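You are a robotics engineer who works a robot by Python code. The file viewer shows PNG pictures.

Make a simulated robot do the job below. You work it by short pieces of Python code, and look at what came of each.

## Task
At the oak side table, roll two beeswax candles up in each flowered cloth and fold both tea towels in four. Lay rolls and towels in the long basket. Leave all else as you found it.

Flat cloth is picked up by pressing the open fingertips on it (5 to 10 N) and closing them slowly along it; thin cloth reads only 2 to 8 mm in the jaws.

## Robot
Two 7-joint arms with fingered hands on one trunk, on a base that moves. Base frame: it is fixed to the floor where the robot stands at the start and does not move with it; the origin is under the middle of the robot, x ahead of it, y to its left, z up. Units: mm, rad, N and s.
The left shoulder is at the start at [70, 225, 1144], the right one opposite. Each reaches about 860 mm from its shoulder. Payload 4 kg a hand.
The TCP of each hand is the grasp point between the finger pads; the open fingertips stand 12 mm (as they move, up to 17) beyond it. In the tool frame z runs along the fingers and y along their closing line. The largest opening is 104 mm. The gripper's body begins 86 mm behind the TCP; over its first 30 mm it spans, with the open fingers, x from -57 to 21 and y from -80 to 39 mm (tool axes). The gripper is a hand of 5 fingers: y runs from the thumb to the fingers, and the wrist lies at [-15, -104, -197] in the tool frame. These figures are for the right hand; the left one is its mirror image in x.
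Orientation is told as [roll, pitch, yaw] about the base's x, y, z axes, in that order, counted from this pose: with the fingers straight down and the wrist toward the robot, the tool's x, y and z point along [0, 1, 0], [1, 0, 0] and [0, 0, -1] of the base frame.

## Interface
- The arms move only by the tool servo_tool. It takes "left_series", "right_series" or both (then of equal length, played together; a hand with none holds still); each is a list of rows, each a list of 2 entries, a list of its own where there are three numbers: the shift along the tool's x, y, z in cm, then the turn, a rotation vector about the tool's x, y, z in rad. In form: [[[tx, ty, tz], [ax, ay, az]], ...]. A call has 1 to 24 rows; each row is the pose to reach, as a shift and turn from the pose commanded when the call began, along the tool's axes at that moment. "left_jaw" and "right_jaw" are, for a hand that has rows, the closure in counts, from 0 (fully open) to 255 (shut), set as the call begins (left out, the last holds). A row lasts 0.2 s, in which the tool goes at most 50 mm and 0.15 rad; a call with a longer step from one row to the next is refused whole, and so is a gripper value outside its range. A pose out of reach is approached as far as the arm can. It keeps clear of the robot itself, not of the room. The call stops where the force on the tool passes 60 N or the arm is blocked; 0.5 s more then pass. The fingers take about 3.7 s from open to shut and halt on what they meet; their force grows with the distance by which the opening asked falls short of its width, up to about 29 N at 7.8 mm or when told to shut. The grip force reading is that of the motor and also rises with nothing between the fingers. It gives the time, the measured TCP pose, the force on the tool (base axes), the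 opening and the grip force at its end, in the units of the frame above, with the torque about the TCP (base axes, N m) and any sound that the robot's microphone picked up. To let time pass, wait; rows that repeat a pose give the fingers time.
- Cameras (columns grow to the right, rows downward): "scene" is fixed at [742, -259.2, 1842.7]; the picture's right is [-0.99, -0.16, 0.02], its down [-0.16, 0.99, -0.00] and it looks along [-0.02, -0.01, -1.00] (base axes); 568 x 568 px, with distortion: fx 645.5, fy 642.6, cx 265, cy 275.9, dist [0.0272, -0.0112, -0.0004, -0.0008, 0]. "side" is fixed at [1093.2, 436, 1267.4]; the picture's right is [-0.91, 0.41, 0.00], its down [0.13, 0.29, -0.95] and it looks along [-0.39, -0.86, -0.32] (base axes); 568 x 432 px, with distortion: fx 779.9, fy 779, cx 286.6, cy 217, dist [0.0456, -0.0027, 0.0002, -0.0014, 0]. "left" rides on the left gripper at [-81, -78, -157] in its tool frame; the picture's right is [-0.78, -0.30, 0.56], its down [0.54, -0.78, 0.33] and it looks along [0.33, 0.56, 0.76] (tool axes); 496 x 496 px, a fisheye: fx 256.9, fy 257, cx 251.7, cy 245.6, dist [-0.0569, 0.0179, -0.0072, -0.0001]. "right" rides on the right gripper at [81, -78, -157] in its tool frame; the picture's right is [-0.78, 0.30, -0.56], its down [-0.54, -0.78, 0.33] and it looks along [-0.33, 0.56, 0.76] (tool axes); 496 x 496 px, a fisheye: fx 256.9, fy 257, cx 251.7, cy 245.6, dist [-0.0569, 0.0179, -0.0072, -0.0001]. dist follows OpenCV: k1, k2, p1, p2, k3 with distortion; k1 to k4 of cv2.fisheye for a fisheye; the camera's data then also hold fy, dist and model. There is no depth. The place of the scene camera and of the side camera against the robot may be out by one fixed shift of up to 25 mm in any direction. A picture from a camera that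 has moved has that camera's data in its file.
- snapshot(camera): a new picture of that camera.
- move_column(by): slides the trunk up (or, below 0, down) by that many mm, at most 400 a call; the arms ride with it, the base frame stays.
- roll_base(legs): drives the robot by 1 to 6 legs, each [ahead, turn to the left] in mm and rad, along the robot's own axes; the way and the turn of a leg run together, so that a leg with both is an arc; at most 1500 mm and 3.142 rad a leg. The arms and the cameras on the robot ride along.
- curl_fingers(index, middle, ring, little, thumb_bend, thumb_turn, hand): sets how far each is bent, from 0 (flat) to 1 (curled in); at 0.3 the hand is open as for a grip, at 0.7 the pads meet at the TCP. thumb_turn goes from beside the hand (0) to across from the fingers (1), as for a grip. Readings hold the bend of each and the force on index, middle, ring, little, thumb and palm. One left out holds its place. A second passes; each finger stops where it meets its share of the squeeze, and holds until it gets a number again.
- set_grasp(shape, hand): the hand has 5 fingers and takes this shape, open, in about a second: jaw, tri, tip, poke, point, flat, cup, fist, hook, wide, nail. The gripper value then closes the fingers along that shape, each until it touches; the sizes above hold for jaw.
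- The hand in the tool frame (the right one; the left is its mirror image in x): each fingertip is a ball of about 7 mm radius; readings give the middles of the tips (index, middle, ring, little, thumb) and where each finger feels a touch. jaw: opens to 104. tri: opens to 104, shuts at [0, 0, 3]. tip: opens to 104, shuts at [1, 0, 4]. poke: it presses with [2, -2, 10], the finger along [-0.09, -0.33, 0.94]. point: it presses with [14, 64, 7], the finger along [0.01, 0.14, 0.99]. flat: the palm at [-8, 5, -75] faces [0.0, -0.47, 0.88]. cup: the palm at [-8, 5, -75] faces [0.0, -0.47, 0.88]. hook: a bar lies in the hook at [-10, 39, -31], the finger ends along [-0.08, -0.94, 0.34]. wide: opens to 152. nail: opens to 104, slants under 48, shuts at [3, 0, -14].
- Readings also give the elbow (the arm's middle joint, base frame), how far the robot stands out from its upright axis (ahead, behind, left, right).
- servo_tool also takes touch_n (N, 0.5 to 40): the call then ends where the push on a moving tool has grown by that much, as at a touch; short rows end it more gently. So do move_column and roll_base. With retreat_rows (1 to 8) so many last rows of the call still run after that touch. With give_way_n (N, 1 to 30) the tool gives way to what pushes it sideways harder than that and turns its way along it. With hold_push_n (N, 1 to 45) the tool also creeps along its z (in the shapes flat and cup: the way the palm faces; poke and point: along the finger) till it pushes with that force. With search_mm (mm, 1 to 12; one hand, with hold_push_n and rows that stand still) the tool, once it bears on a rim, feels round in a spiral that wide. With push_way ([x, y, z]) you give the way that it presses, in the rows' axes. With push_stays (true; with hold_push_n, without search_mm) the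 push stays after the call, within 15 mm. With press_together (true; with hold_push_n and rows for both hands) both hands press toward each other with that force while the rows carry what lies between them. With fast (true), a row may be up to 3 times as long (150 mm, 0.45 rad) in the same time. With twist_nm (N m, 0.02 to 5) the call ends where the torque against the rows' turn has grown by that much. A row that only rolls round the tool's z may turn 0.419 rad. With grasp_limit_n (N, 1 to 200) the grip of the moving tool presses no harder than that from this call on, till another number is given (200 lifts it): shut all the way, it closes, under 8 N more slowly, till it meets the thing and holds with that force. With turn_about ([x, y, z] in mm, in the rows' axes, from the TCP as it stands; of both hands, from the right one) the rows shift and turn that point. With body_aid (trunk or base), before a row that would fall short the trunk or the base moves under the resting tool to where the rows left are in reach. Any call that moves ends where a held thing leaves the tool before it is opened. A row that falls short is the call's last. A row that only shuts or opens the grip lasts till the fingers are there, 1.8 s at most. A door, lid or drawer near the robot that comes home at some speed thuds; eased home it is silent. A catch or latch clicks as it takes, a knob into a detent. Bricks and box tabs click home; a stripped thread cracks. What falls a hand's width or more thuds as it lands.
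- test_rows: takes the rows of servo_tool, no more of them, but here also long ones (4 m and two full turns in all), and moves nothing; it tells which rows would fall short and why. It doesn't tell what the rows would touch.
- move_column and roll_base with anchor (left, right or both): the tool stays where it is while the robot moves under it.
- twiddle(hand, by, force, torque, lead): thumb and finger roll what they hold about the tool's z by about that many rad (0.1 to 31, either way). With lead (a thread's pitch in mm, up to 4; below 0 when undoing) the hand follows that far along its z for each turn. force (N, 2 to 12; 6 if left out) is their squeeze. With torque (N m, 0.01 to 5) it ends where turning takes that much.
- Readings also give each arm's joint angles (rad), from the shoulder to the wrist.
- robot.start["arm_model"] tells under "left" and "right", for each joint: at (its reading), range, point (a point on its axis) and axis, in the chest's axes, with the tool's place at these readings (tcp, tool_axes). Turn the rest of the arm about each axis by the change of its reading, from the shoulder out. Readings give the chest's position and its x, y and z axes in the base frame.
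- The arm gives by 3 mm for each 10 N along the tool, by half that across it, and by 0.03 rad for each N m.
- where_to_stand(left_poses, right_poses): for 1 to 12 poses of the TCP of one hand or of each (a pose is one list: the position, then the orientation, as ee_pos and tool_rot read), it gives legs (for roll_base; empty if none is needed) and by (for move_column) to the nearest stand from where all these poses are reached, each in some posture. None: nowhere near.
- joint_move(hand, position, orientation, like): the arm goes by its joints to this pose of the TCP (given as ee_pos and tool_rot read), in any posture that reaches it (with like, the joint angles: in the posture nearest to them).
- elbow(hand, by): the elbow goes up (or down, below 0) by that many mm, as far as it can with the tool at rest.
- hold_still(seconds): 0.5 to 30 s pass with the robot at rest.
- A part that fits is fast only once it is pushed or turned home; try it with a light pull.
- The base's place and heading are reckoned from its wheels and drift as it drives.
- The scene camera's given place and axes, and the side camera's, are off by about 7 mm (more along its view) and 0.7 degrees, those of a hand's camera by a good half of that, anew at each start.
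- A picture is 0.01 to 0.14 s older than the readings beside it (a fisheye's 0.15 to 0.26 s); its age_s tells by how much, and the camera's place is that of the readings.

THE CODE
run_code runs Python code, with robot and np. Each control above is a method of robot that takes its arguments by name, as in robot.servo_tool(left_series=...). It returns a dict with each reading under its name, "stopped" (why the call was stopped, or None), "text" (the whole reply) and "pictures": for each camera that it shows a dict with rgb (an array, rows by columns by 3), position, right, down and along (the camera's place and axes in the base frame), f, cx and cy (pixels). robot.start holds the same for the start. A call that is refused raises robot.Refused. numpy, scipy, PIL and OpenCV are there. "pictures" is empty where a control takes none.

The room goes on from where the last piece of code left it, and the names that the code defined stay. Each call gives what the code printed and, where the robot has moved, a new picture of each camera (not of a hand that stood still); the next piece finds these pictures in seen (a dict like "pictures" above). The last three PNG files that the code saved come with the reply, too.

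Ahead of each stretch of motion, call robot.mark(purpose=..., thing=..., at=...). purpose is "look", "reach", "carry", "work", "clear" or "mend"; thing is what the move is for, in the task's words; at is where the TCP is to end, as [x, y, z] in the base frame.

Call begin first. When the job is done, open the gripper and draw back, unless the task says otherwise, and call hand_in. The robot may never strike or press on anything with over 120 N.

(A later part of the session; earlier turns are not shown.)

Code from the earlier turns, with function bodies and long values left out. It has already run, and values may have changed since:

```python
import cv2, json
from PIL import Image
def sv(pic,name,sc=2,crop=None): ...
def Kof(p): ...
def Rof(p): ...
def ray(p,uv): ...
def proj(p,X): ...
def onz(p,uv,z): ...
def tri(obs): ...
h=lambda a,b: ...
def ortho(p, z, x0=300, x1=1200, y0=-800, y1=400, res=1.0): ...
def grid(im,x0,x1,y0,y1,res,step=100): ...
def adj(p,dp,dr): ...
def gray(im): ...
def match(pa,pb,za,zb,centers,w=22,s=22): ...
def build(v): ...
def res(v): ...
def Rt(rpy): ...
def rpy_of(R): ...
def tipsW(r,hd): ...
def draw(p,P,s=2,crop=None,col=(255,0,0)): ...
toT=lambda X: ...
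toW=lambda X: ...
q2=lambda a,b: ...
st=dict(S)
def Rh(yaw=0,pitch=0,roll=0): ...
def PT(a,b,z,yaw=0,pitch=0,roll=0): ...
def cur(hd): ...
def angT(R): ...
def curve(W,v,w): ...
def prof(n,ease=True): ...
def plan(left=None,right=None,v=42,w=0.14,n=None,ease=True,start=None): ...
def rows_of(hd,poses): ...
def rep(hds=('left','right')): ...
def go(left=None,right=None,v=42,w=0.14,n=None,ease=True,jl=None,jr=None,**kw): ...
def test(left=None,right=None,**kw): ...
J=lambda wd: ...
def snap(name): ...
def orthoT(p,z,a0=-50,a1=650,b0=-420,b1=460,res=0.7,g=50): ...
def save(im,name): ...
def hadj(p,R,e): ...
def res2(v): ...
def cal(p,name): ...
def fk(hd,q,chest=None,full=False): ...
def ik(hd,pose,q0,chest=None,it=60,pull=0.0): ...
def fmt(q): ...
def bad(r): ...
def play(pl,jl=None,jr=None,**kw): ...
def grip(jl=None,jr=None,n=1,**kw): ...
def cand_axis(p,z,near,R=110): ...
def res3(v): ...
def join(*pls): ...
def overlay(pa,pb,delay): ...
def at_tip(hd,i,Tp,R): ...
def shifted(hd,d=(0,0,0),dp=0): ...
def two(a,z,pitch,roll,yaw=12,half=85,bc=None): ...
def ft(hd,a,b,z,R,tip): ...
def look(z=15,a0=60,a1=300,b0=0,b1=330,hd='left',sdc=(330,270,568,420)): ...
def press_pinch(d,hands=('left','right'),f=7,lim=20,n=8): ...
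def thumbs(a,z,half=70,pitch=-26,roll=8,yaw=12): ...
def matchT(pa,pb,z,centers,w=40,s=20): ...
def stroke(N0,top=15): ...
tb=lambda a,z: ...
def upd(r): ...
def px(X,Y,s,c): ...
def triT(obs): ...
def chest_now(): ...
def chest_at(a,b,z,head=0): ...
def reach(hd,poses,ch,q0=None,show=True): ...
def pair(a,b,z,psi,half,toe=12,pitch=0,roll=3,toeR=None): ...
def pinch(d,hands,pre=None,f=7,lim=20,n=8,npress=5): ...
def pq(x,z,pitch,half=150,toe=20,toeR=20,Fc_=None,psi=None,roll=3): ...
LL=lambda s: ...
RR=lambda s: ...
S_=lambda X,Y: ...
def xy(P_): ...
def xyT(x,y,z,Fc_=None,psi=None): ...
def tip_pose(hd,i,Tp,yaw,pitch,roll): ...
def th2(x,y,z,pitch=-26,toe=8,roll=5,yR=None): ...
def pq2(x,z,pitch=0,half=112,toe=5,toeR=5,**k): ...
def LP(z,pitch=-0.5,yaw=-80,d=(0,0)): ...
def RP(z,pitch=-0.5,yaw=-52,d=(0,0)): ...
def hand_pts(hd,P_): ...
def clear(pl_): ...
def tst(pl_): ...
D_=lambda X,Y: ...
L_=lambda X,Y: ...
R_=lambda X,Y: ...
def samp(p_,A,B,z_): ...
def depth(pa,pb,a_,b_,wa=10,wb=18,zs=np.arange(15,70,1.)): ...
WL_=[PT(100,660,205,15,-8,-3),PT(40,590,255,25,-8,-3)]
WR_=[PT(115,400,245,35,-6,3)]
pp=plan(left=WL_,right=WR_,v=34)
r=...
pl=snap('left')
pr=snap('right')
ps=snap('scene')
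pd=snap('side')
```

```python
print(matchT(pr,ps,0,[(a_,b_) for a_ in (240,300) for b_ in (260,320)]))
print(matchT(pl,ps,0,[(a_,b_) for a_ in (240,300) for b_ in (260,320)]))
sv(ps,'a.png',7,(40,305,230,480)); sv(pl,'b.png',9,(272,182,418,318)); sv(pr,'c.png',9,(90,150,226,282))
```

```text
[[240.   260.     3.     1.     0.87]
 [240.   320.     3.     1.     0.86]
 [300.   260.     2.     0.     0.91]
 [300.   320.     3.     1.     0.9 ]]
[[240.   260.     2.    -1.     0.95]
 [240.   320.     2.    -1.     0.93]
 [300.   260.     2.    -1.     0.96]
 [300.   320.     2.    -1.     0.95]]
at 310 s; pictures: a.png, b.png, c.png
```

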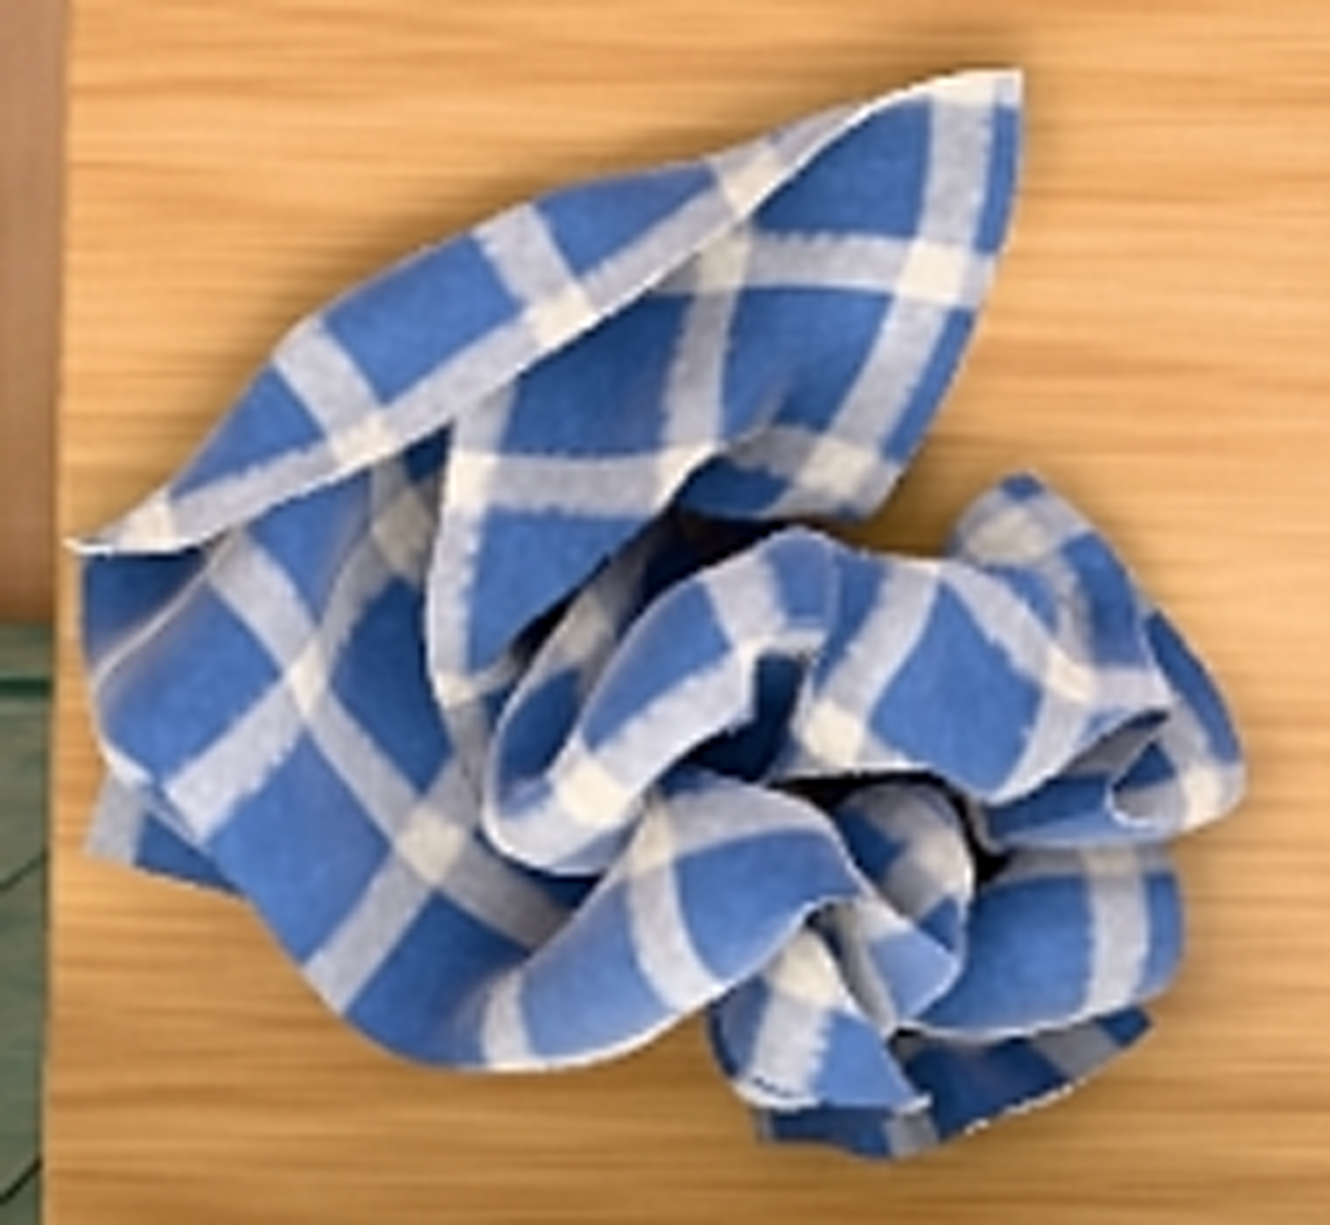

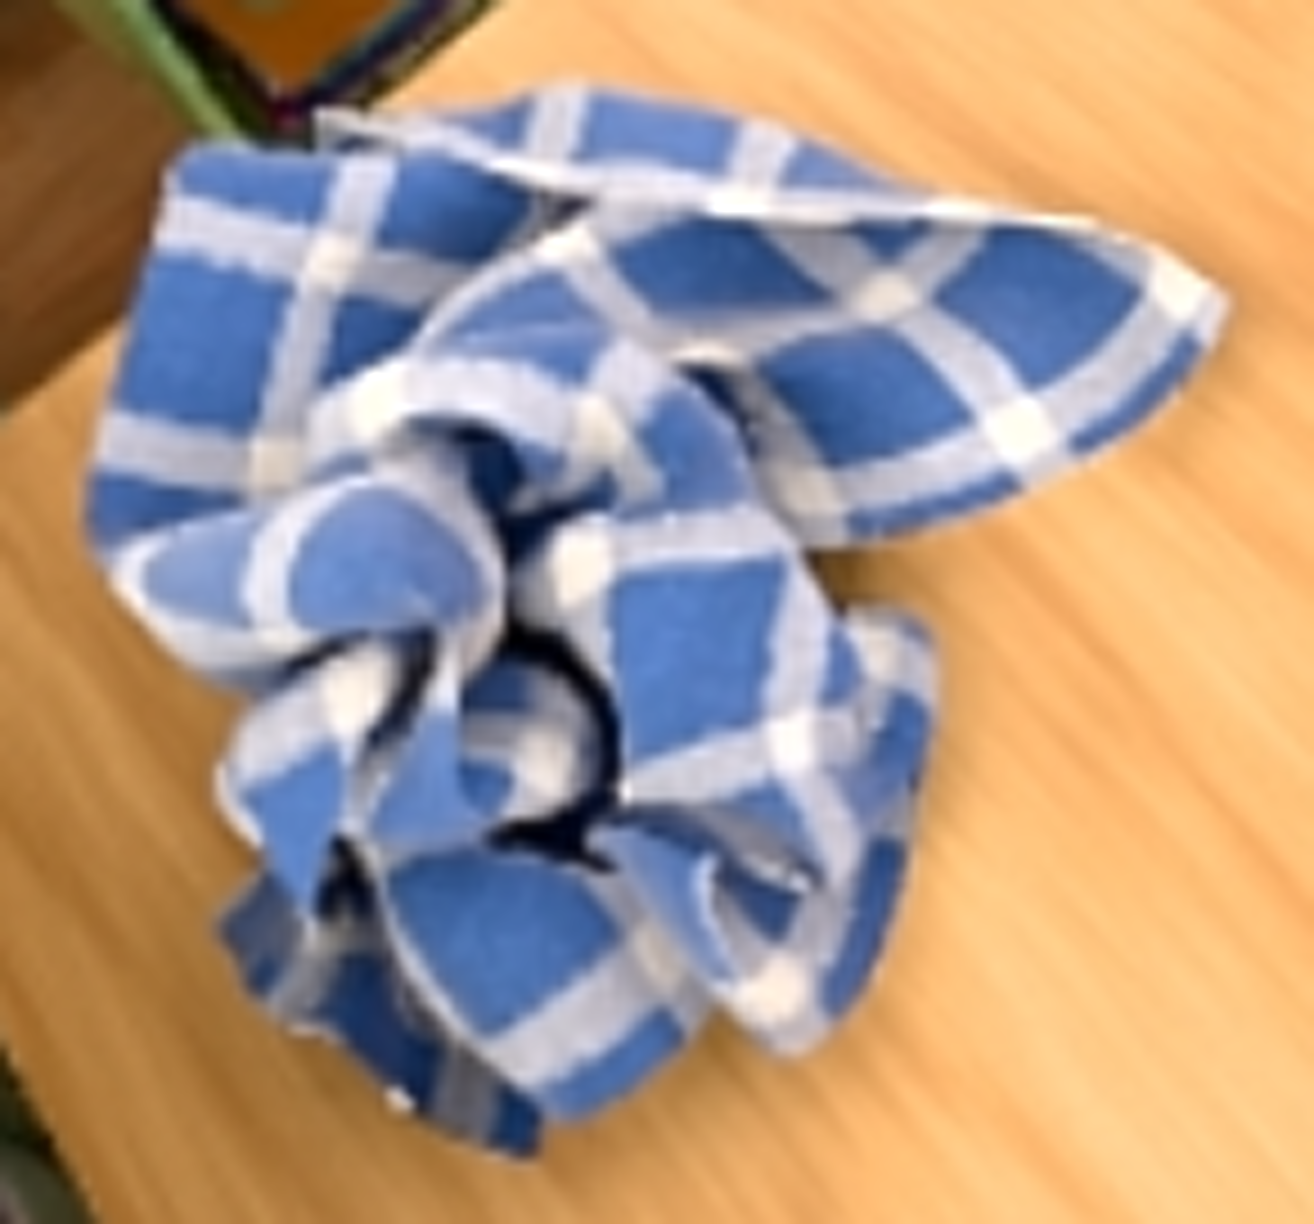

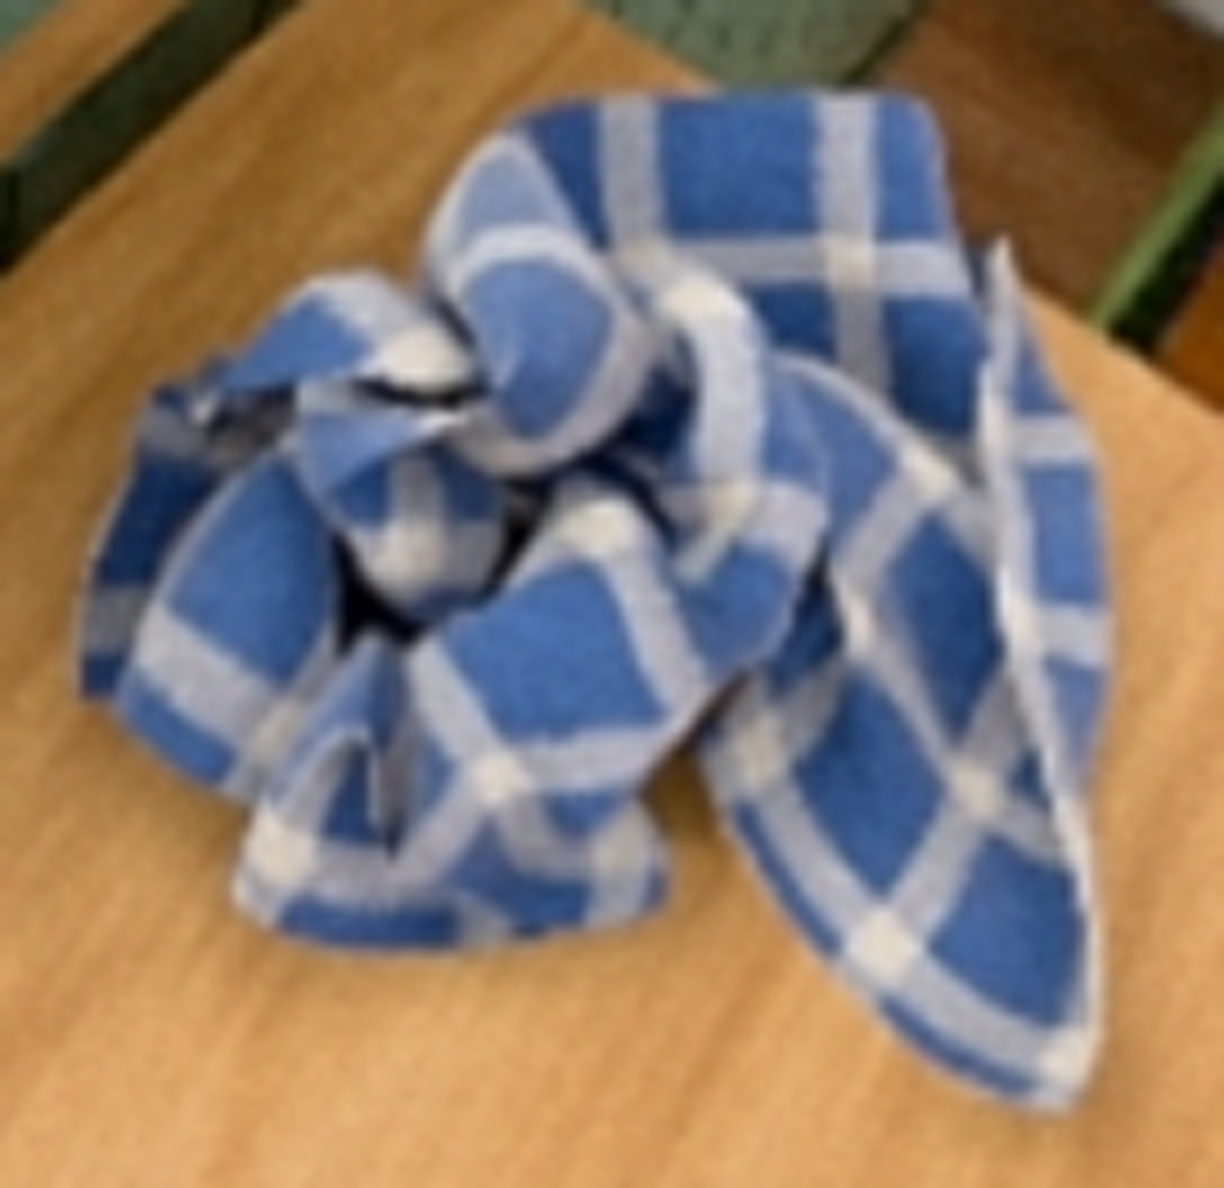

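```python
S_=lambda X,Y:(ps,px(X,Y,7,(40,305))); L_=lambda X,Y:(pl,px(X,Y,9,(272,182))); R_=lambda X,Y:(pr,px(X,Y,9,(90,150)))
for nm,obs in [('A',[S_(1020,70),L_(1228,298),R_(1075,1105)]),('A side',[S_(1020,70),(pd,(264.5,390))]),('A0',[S_(962,88),L_(1178,288),R_(1068,1065)]),('X1',[S_(935,272),L_(1018,435),R_(880,945)]),('X2',[S_(715,262),L_(882,297),R_(975,790)]),
   ('X3',[S_(838,470),L_(815,495),R_(765,755)]),('w2',[S_(748,185),L_(965,212),R_(1075,850)]),('w3',[S_(560,318),L_(752,200),R_(1018,625)]),('w4',[S_(365,440),L_(552,178),R_(992,425)]),('tip',[S_(68,545),L_(318,110),R_(1003,237)]),
   ('C4',[S_(1150,1020),L_(538,1158),R_(85,695)]),('C4b',[S_(760,1140),L_(220,925)]),('e1',[S_(1020,475),L_(925,615),R_(668,885)]),('e2',[S_(1240,790),L_(795,1055),R_(235,900)])]:
    print(nm,*triT(obs))
sv(pd,'a.png',8,(200,380,380,432))
```

```text
A [412.4  90.2  17. ] [0.3, 0.2, 0.3]
A side [411.8  90.   18.5] [0.3, 0.3]
A0 [424.7  93.7  10.9] [1.0, 0.4, 1.0]
X1 [432.  136.4  -1.4] [0.5, 0.3, 0.2]
X2 [479.6 134.4  -2.4] [0.7, 0.3, 0.8]
X3 [450.2 177.8   6.4] [1.1, 1.2, 1.2]
w2 [468.8 113.8  15.7] [2.6, 0.9, 3.0]
w3 [508.3 144.7  16.8] [1.3, 1.5, 0.5]
w4 [548.6 172.2  19.9] [0.7, 2.6, 2.1]
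tip [613.1 196.8  15.1] [0.1, 1.2, 1.2]
C4 [380.7 300.1  -3.6] [0.3, 1.0, 0.8]
C4b [465.4 327.6  -3.2] [0.3, 0.3]
e1 [411.1 179.3   8.6] [0.6, 0.3, 0.9]
e2 [362.8 249.7  -1.6] [1.2, 0.4, 0.9]
at 310 s; pictures: a.png
```

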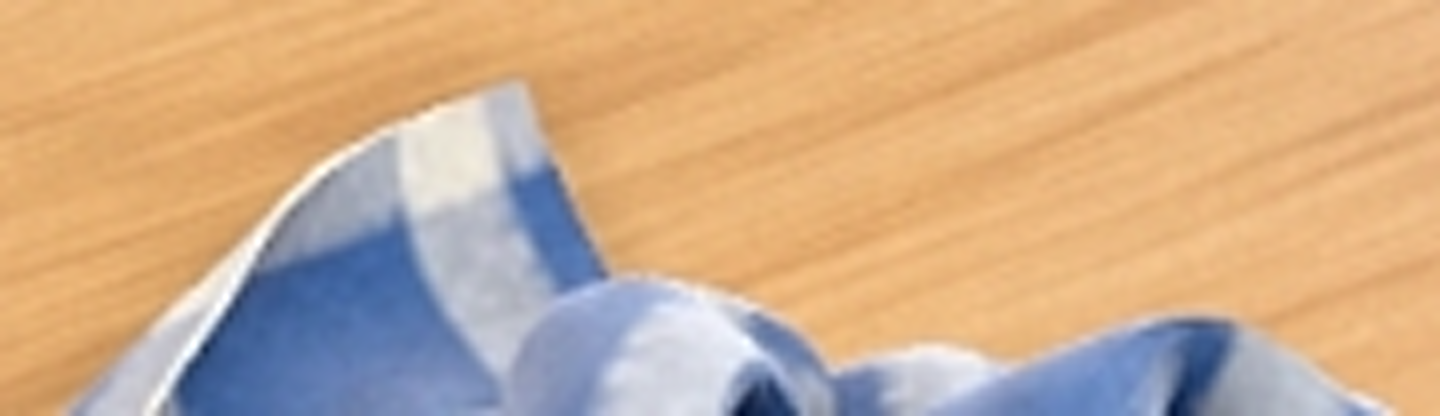

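```python
robot.mark(purpose='reach',thing='blue tea towel',at=toW([420,98,16]).tolist())
r=upd(robot.roll_base(legs=[[0,-0.42]])); rep()
print(st['robot x, y, heading'], toT(st['chest position']), st['left_joint angles'], st['right_joint angles'])
pl=snap('left'); pr=snap('right'); ps2=snap('scene')
ps_free=ps
print(matchT(pr,ps2,0,[(a_,b_) for a_ in (440,520) for b_ in (-120,-200)]))
print(matchT(pl,ps2,0,[(a_,b_) for a_ in (440,520) for b_ in (-120,-200)]))
WL_=[PT(400,72,130,15,-4,-3),PT(414,92,45,42,-1,-3),PT(420,98,16,45,-0.5,-3)]; WR_=[PT(230,-260,235,5,-15,3)]
pp=overlay(plan(right=WR_,v=40),plan(left=WL_,v=36),1); print(clear(pp)); tst(pp)
reach('left',WL_,chest_now())
```

```text
t 311.4 stopped: None
  left T [398.1  48.8 254.7] ypr [-33.68  -8.19  -2.98] F [-0.57 -2.95 -0.9 ] w 28.8 g 0.0 ff [0.0, 0.0, 0.0, 0.1, 0.0, 0.0] elbow [117.94 388.08 474.4 ]
  right T [ 274.1  -115.86  245.  ] ypr [-23.42  -5.79   2.81] F [0.75 0.28 0.1 ] w 30.1 g 0.1 ff [0.0, 0.0, 0.0, 0.1, 0.0, 0.0] elbow [  47.14 -376.34  362.4 ]
[180.6, -376.5, -0.082] [-264.13    2.05  389.7 ] [1.991, 0.876, -2.016, 1.703, 1.44, -0.703, 0.616] [1.471, 0.262, -1.339, 1.81, 0.756, -1.78, 1.541]
[[ 440.   -120.      2.      0.      0.89]
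 [ 440.   -200.      3.      0.      0.8 ]
 [ 520.   -120.      0.      0.      0.87]
 [ 520.   -200.      0.      0.      0.81]]
[[ 440.   -120.      2.      1.      0.95]
 [ 440.   -200.      1.      1.      0.92]
 [ 520.   -120.      1.      1.      0.96]
 [ 520.   -200.      1.      1.      0.93]]
[50, 90, 128, 170, 206, 216, 211, 212, 218, 227, 241, 246, 250]
every row is in reach
left [400.  72. 130.] [ 1.79  0.67 -2.1   1.71  0.91 -1.17  1.81] 0.0 0.0 elbow [160. 327. 438.]
left [414.  92.  45.] [ 1.59  0.52 -2.08  1.42  0.99 -1.31  2.13] 0.0 0.0 elbow [180. 277. 384.]
left [420.  98.  16.] [ 1.52  0.49 -2.08  1.33  0.99 -1.28  2.15] 0.0 0.0 elbow [181. 268. 365.]
at 311 s; pictures: scene, right, left, side
```

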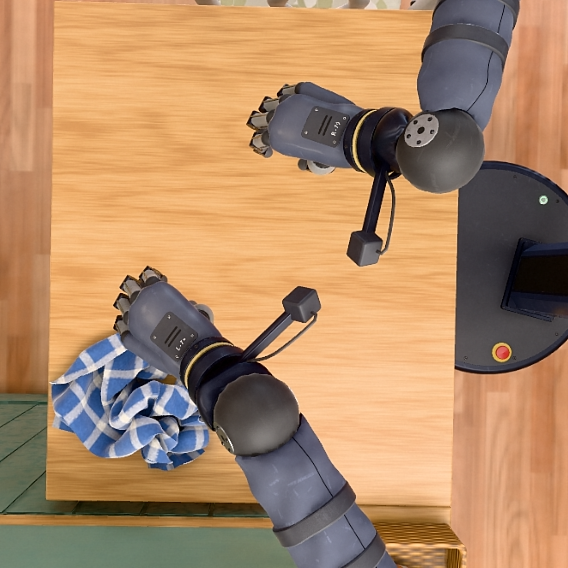

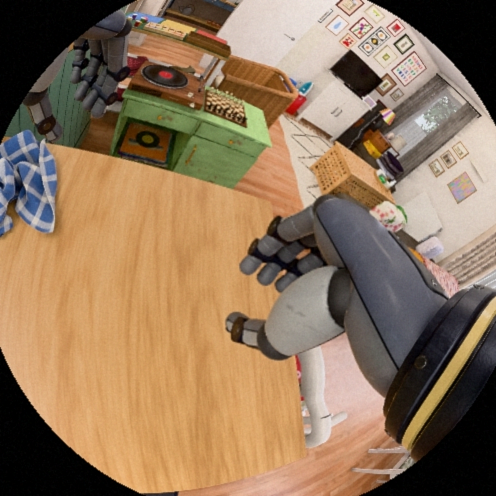

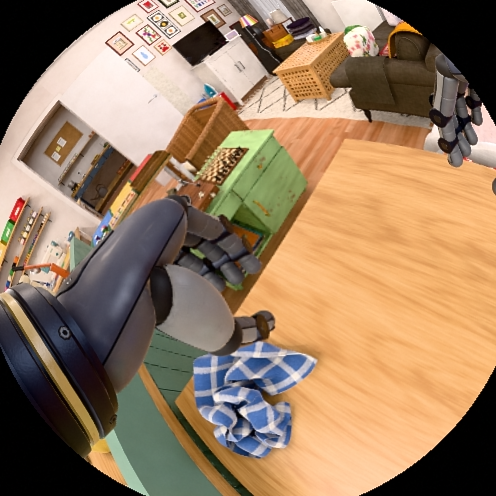

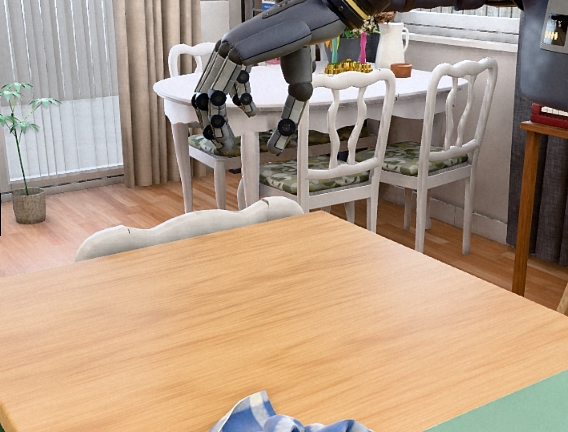

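```python
WL_=[PT(400,72,130,15,-4,-3),PT(413,92,45,42,-1,-3),PT(419,98,15.5,45,-0.5,-3)]
pp=overlay(plan(right=WR_,v=40),plan(left=WL_,v=36),1)
robot.mark(purpose='reach',thing='blue tea towel',at=WL_[-1][0].tolist())
r=play(pp,jl=J(36)); rep()
print(np.round([toT(t_) for t_ in tipsW(st,'left')],1))
pl=snap('left'); pd=snap('side')
sv(pl,'a.png',5,(160,190,380,390)); sv(pd,'b.png',7,(170,320,350,432))
```

```text
t 314.4 stopped: None
  left T [419.42  97.14  15.1 ] ypr [45.22 -0.63 -2.98] F [-0.12  0.53  0.3 ] w 34.3 g 0.0 ff [0.1, 0.1, 0.0, 0.1, 0.0, 0.1] elbow [181.19 264.52 367.4 ]
  right T [ 229.96 -261.21  234.6 ] ypr [  4.88 -15.13   3.09] F [ 1.14 -0.49  0.4 ] w 30.2 g 0.1 ff [0.0, 0.1, 0.0, 0.0, 0.0, 0.0] elbow [-116.93 -534.48  347.4 ]
[[441.6 110.7  12.3]
 [429.3 122.6  11.1]
 [416.8 135.   12.4]
 [407.7 146.4  24.7]
 [401.7  78.7  12. ]]
at 314 s; pictures: scene, right, left, side, a.png, b.png
```

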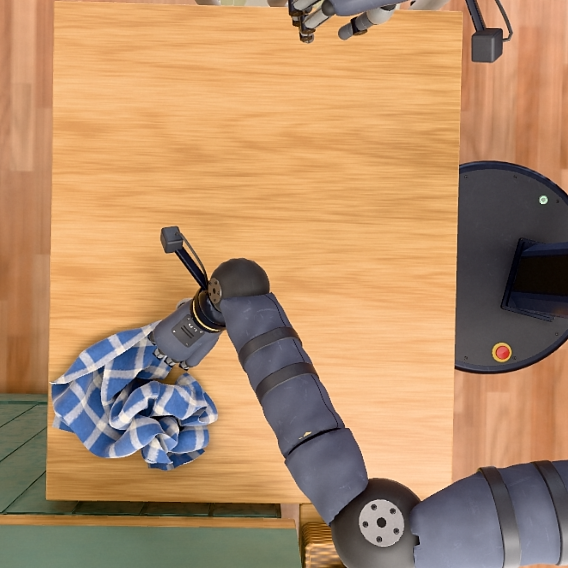

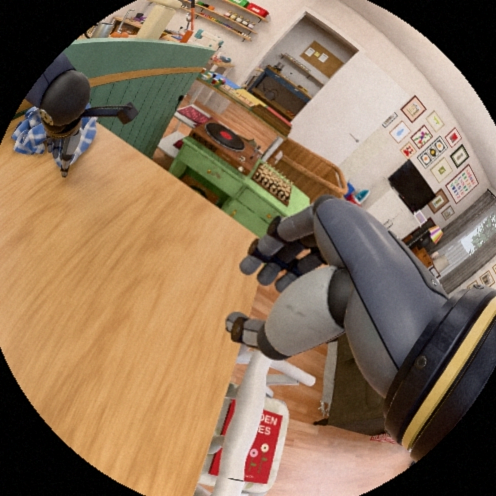

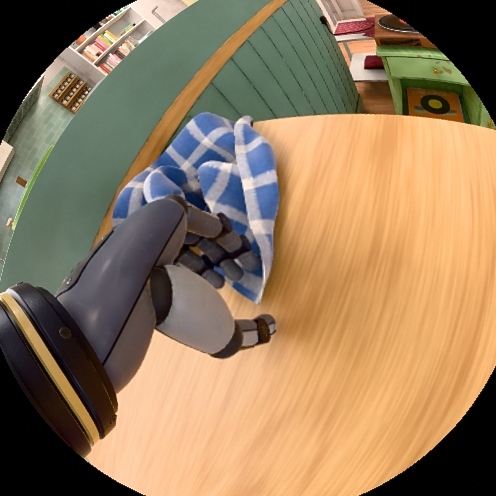

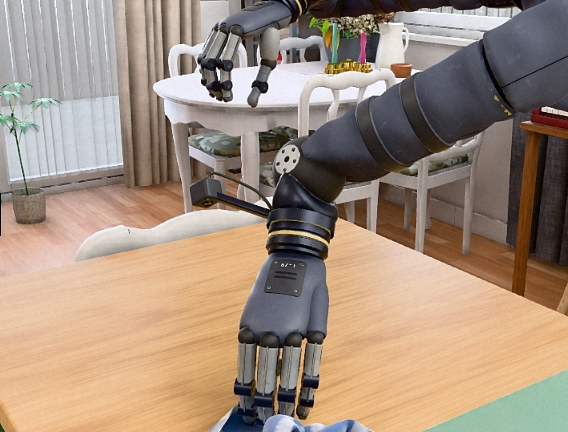

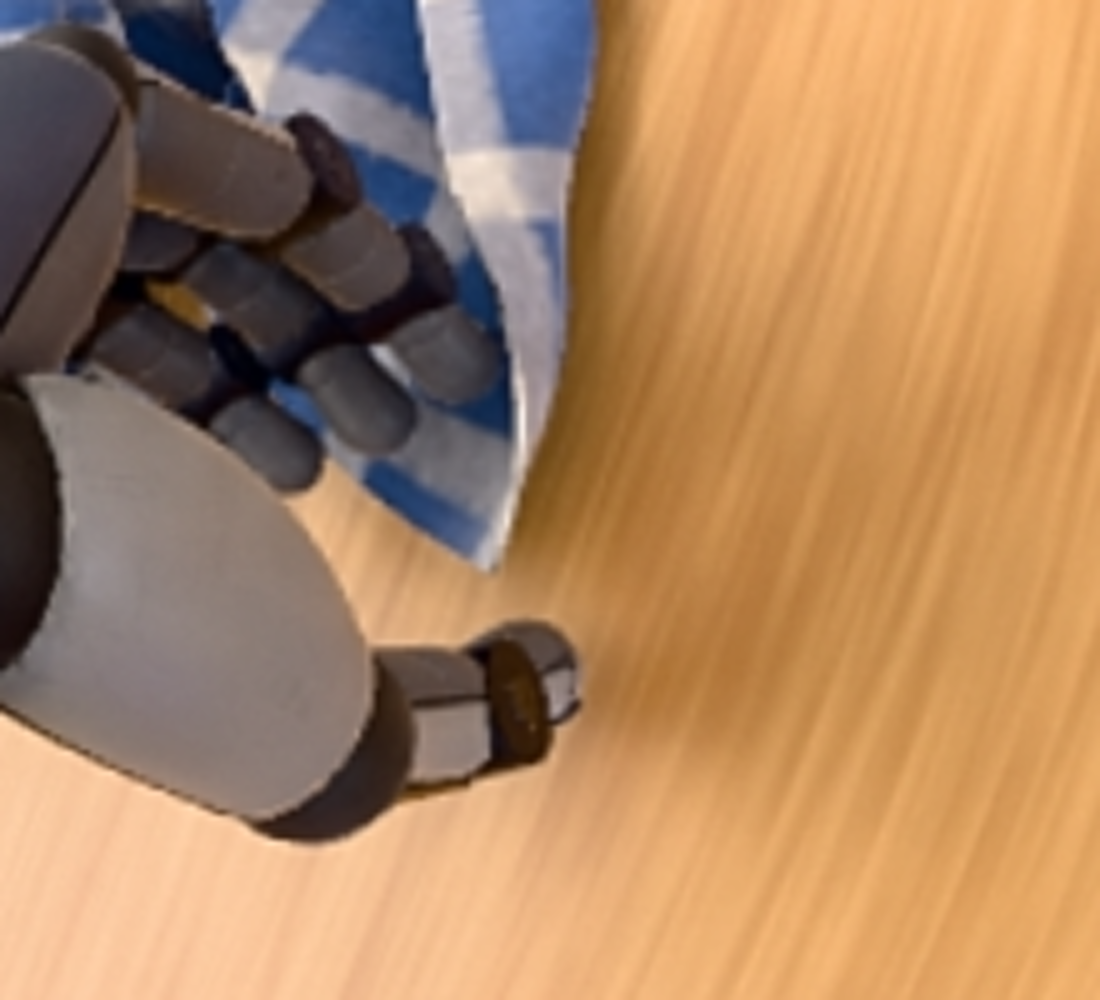

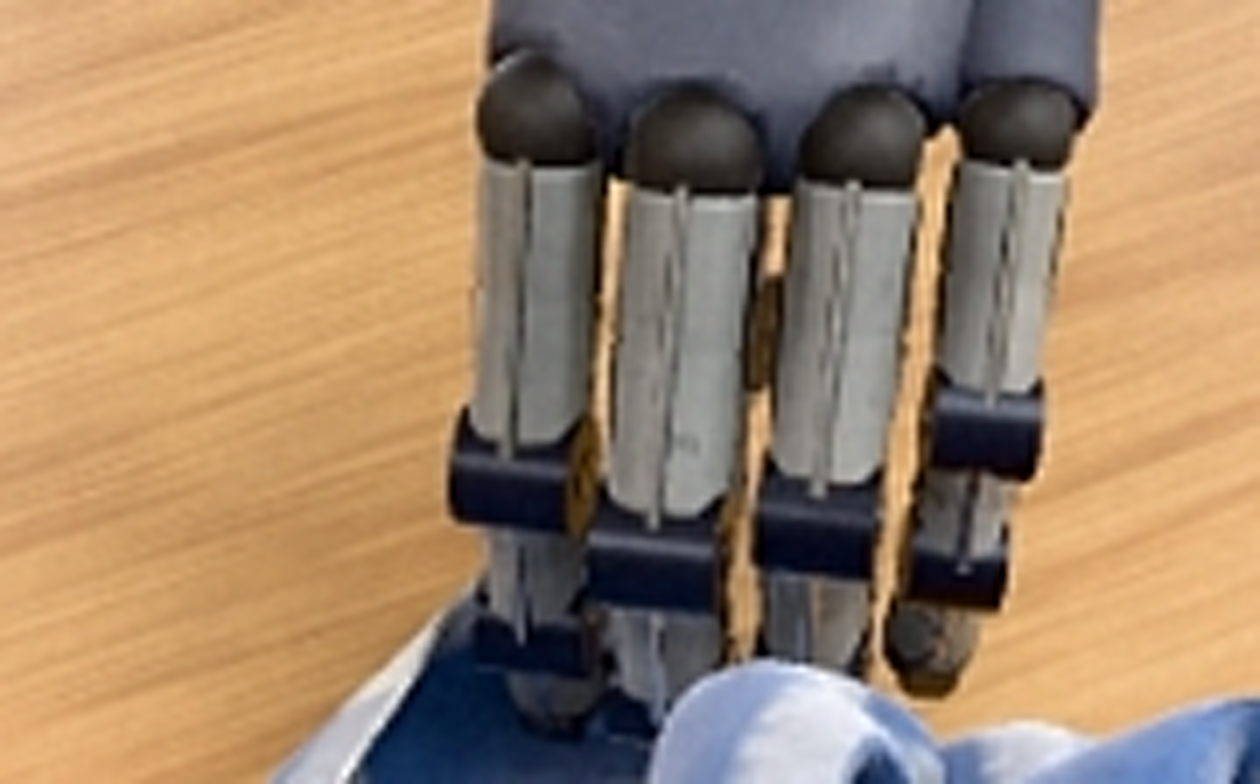

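```python
robot.mark(purpose='work',thing='blue tea towel',at=toW([400,60,120]).tolist())
r=pinch((9,9,0),['left'],n=6,f=6,npress=4)
if not bad(r):
    r=go(left=[PT(424,102,45,42,-3,-3),PT(400,60,120,25,-12,-3)],v=24); rep(['left'])
pl=snap('left'); sv(pl,'a.png',4,(140,140,420,440))
```

```text
t 315.3 stopped: None
  left T [419.51  97.12  12.9 ] ypr [45.1  -0.92 -3.21] F [-1.2  0.7  6.7] w 35.0 g 0.0 ff [0.1, 0.0, 0.0, 0.0, 2.7, 0.1] elbow [181.19 264.52 364.4 ]
  ! left_touch: [-, -, -, -, [-3.1, -28.6, 12.7]]
t 317.4 stopped: None
  left T [428.36 104.92  13.7 ] ypr [44.99 -0.69 -3.21] F [-1.59 -0.45  6.4 ] w 0.0 g 20.1 ff [0.0, 0.0, 0.0, 0.1, 2.1, 0.0] elbow [179.69 267.8  364.4 ]
  ! left_touch: [-, -, -, -, [-3.7, -14.5, 13.5]]
t 319.5 stopped: None
  left T [400.05  60.34 116.4 ] ypr [ 25.22 -11.57  -2.69] F [-0.9  -1.17 -0.5 ] w 0.0 g 20.2 ff [0.0, 0.0, 0.0, 0.1, 0.0, 0.0] elbow [174.48 285.85 426.4 ]
at 320 s; pictures: scene, left, side, a.png
```

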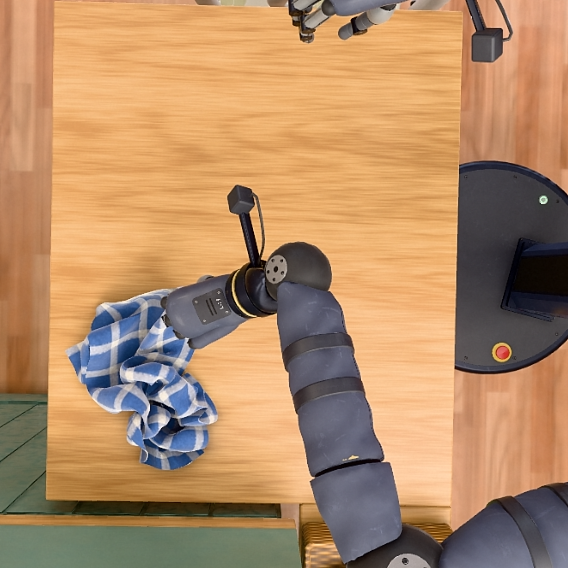

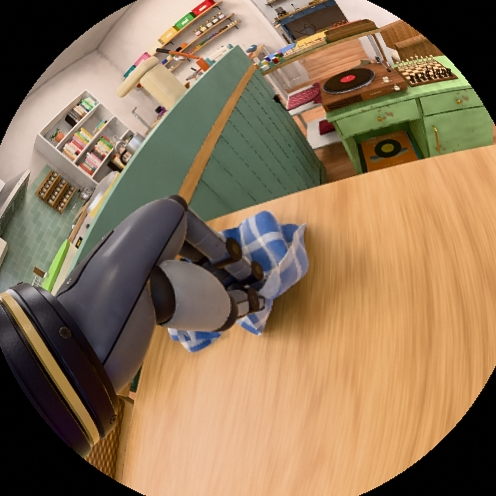

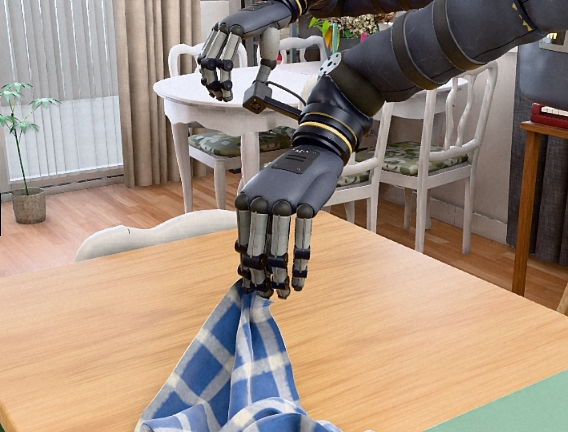

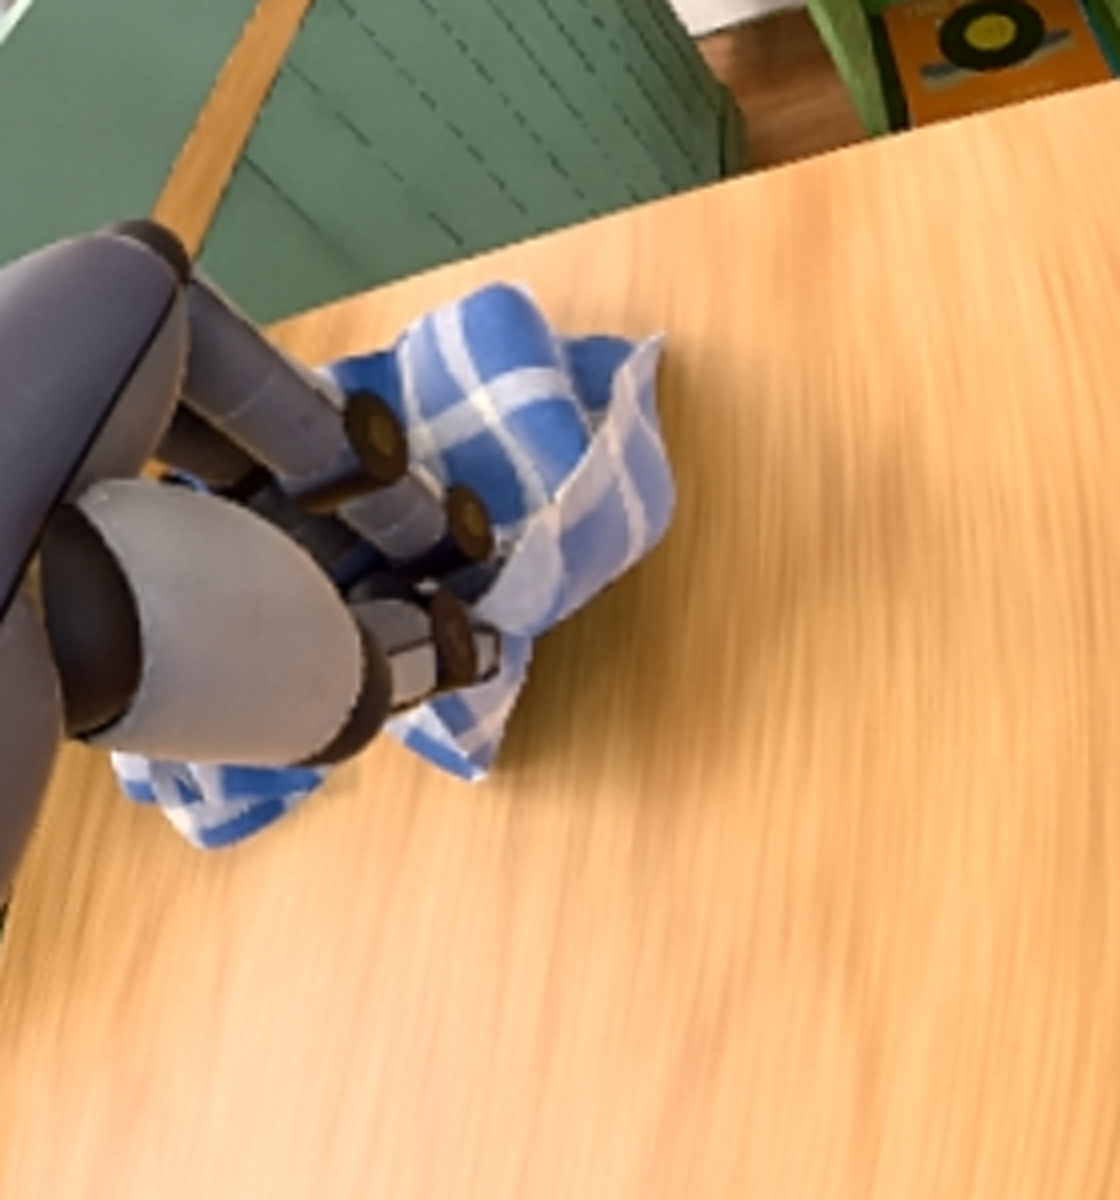

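```python
WL_=[PT(385,20,300,5,-30,-3),PT(380,-10,470,-12,-45,-3),PT(380,-10,580,-20,-52,-3)]; WR_=[PT(240,-250,245,35,-45,3)]
pp=plan(left=WL_,right=WR_,v=38); print(clear(pp)); tst(pp)
robot.mark(purpose='work',thing='blue tea towel',at=WL_[-1][0].tolist())
r=play(pp); rep()
pd=snap('side'); pr=snap('right'); pl=snap('left'); ps=snap('scene')
sv(pd,'a.png',3,(100,0,450,400)); sv(pr,'b.png',3,(0,0,330,496))
```

```text
[178, 165, 159, 160, 167, 179, 193, 211, 232, 257, 285, 313, 336, 348]
every row is in reach
t 323.0 stopped: None
  left T [378.46  -9.32 580.1 ] ypr [-19.99 -52.43  -2.98] F [-2.13 -0.67 -0.6 ] w 0.0 g 20.4 ff [0.0, 0.0, 0.0, 0.0, 0.0, 0.1] elbow [ 69.51 376.6  573.4 ]
  right T [ 240.21 -249.68  244.8 ] ypr [ 34.67 -44.98   3.21] F [-1.52 -1.88 -2.  ] w 30.2 g 0.1 ff [0.0, 0.0, 0.0, 0.0, 0.1, 0.0] elbow [-176.13 -556.3   369.4 ]
at 324 s; pictures: scene, right, left, side, a.png, b.png
```

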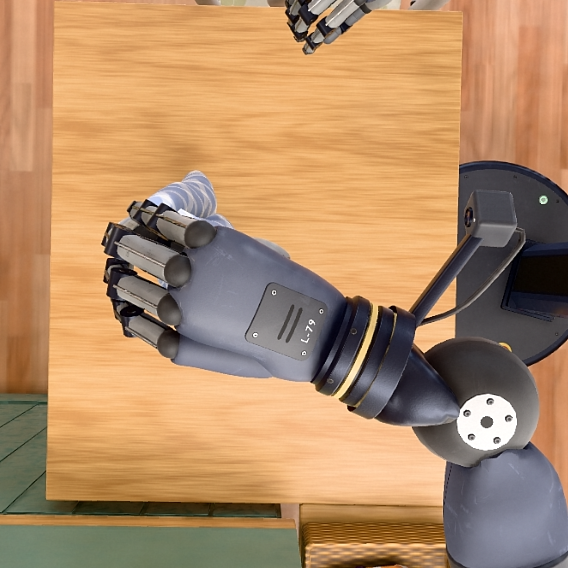

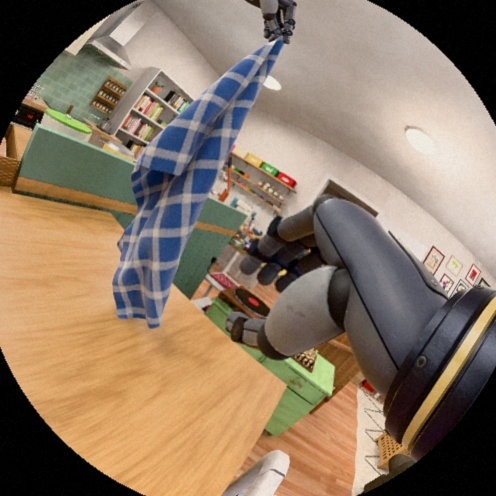

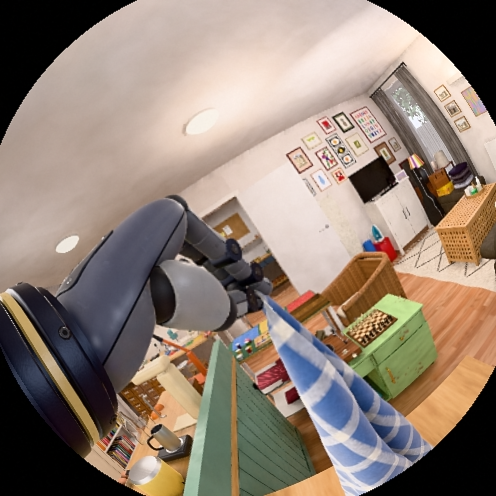

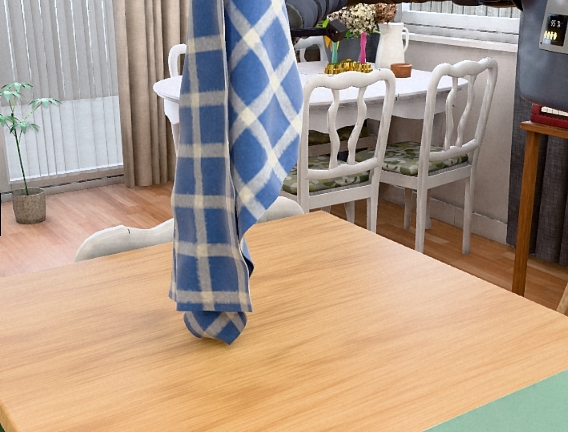

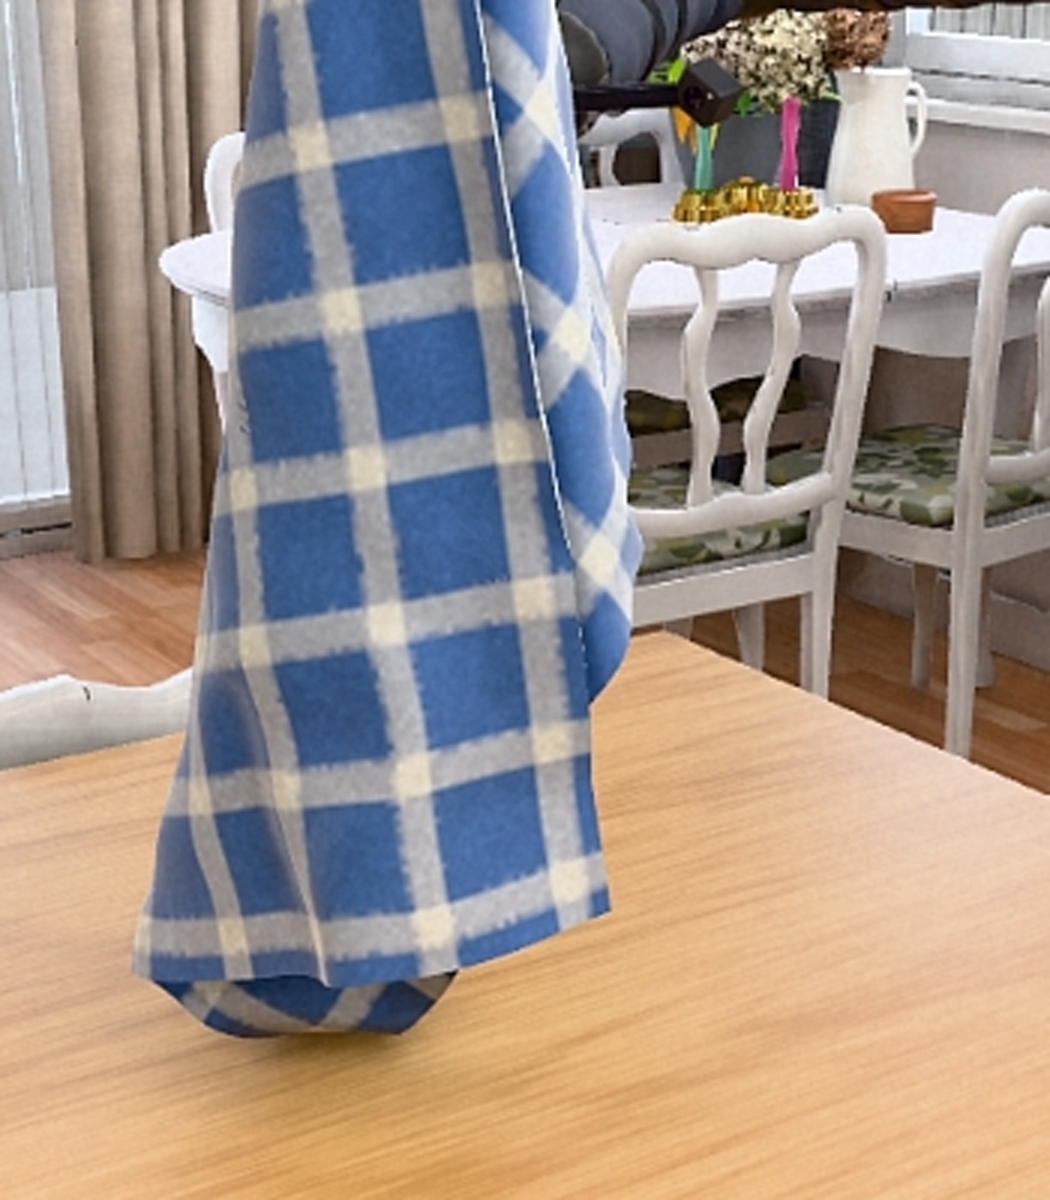

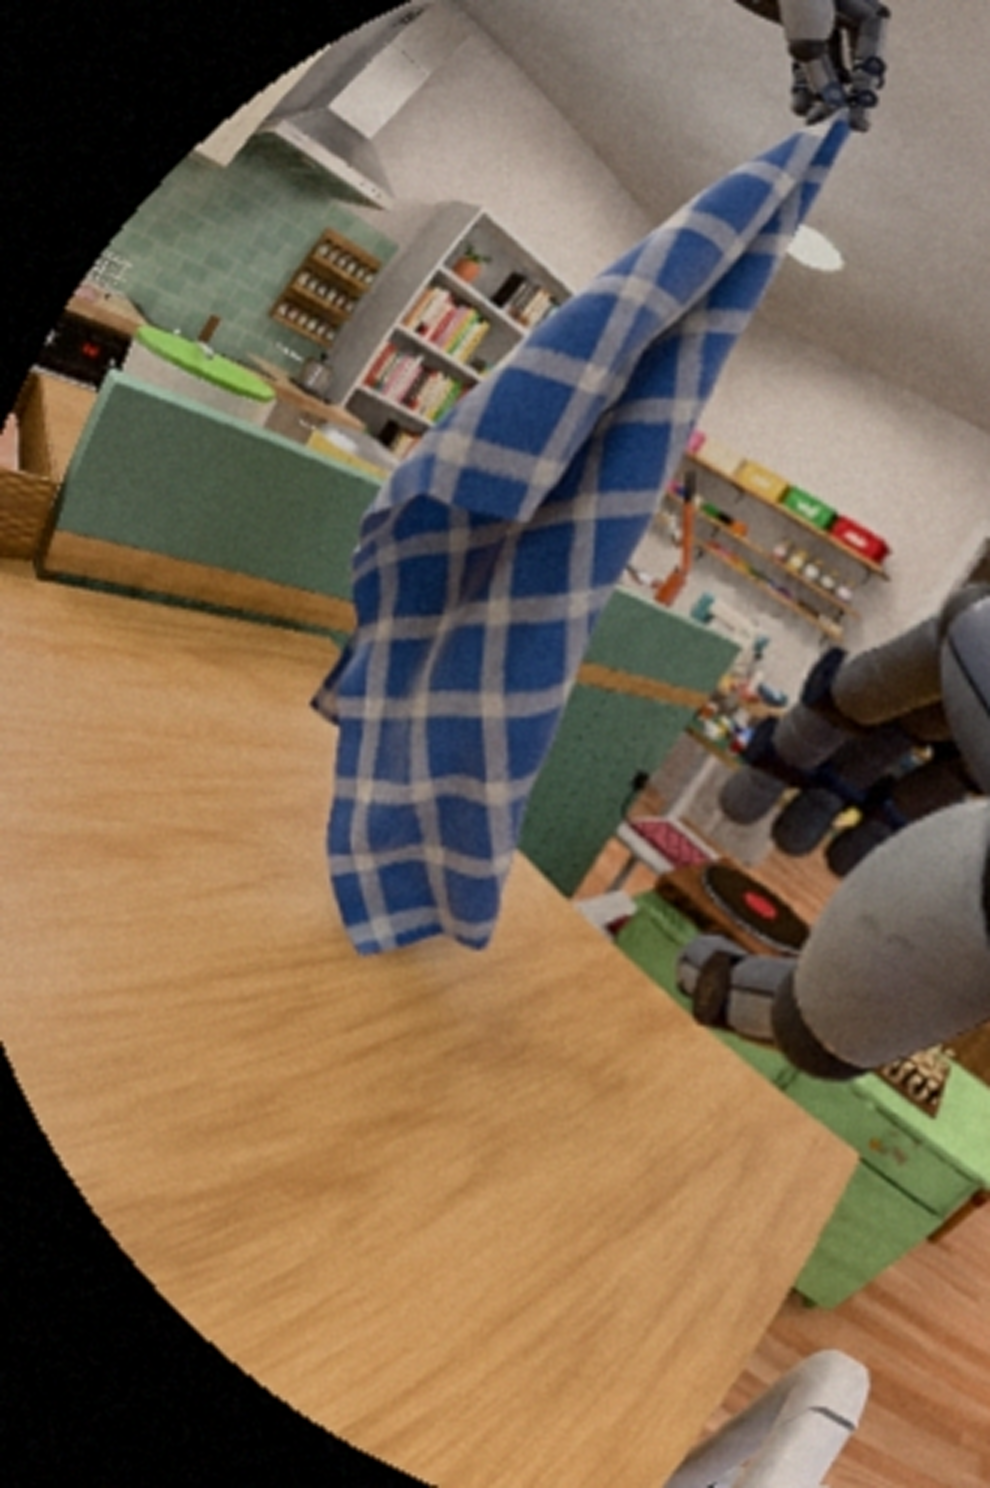

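```python
r=upd(robot.hold_still(seconds=2.5))
P1=[(snap('right'),snap('side'),snap('scene'),snap('left')) for i in range(3)]
Image.fromarray(np.hstack([cv2.resize(q[0]['rgb'][0:350,80:310],None,fx=2.6,fy=2.6,interpolation=cv2.INTER_CUBIC) for q in P1])).save('a.png')
Image.fromarray(np.hstack([cv2.resize(q[1]['rgb'][0:360,130:350],None,fx=2.6,fy=2.6,interpolation=cv2.INTER_CUBIC) for q in P1])).save('b.png')
Image.fromarray(np.hstack([cv2.resize(q[2]['rgb'][130:280,100:300],None,fx=3,fy=3,interpolation=cv2.INTER_CUBIC) for q in P1])).save('c.png')
```

```text
at 328 s; pictures: scene, side, a.png, b.png, c.png
```

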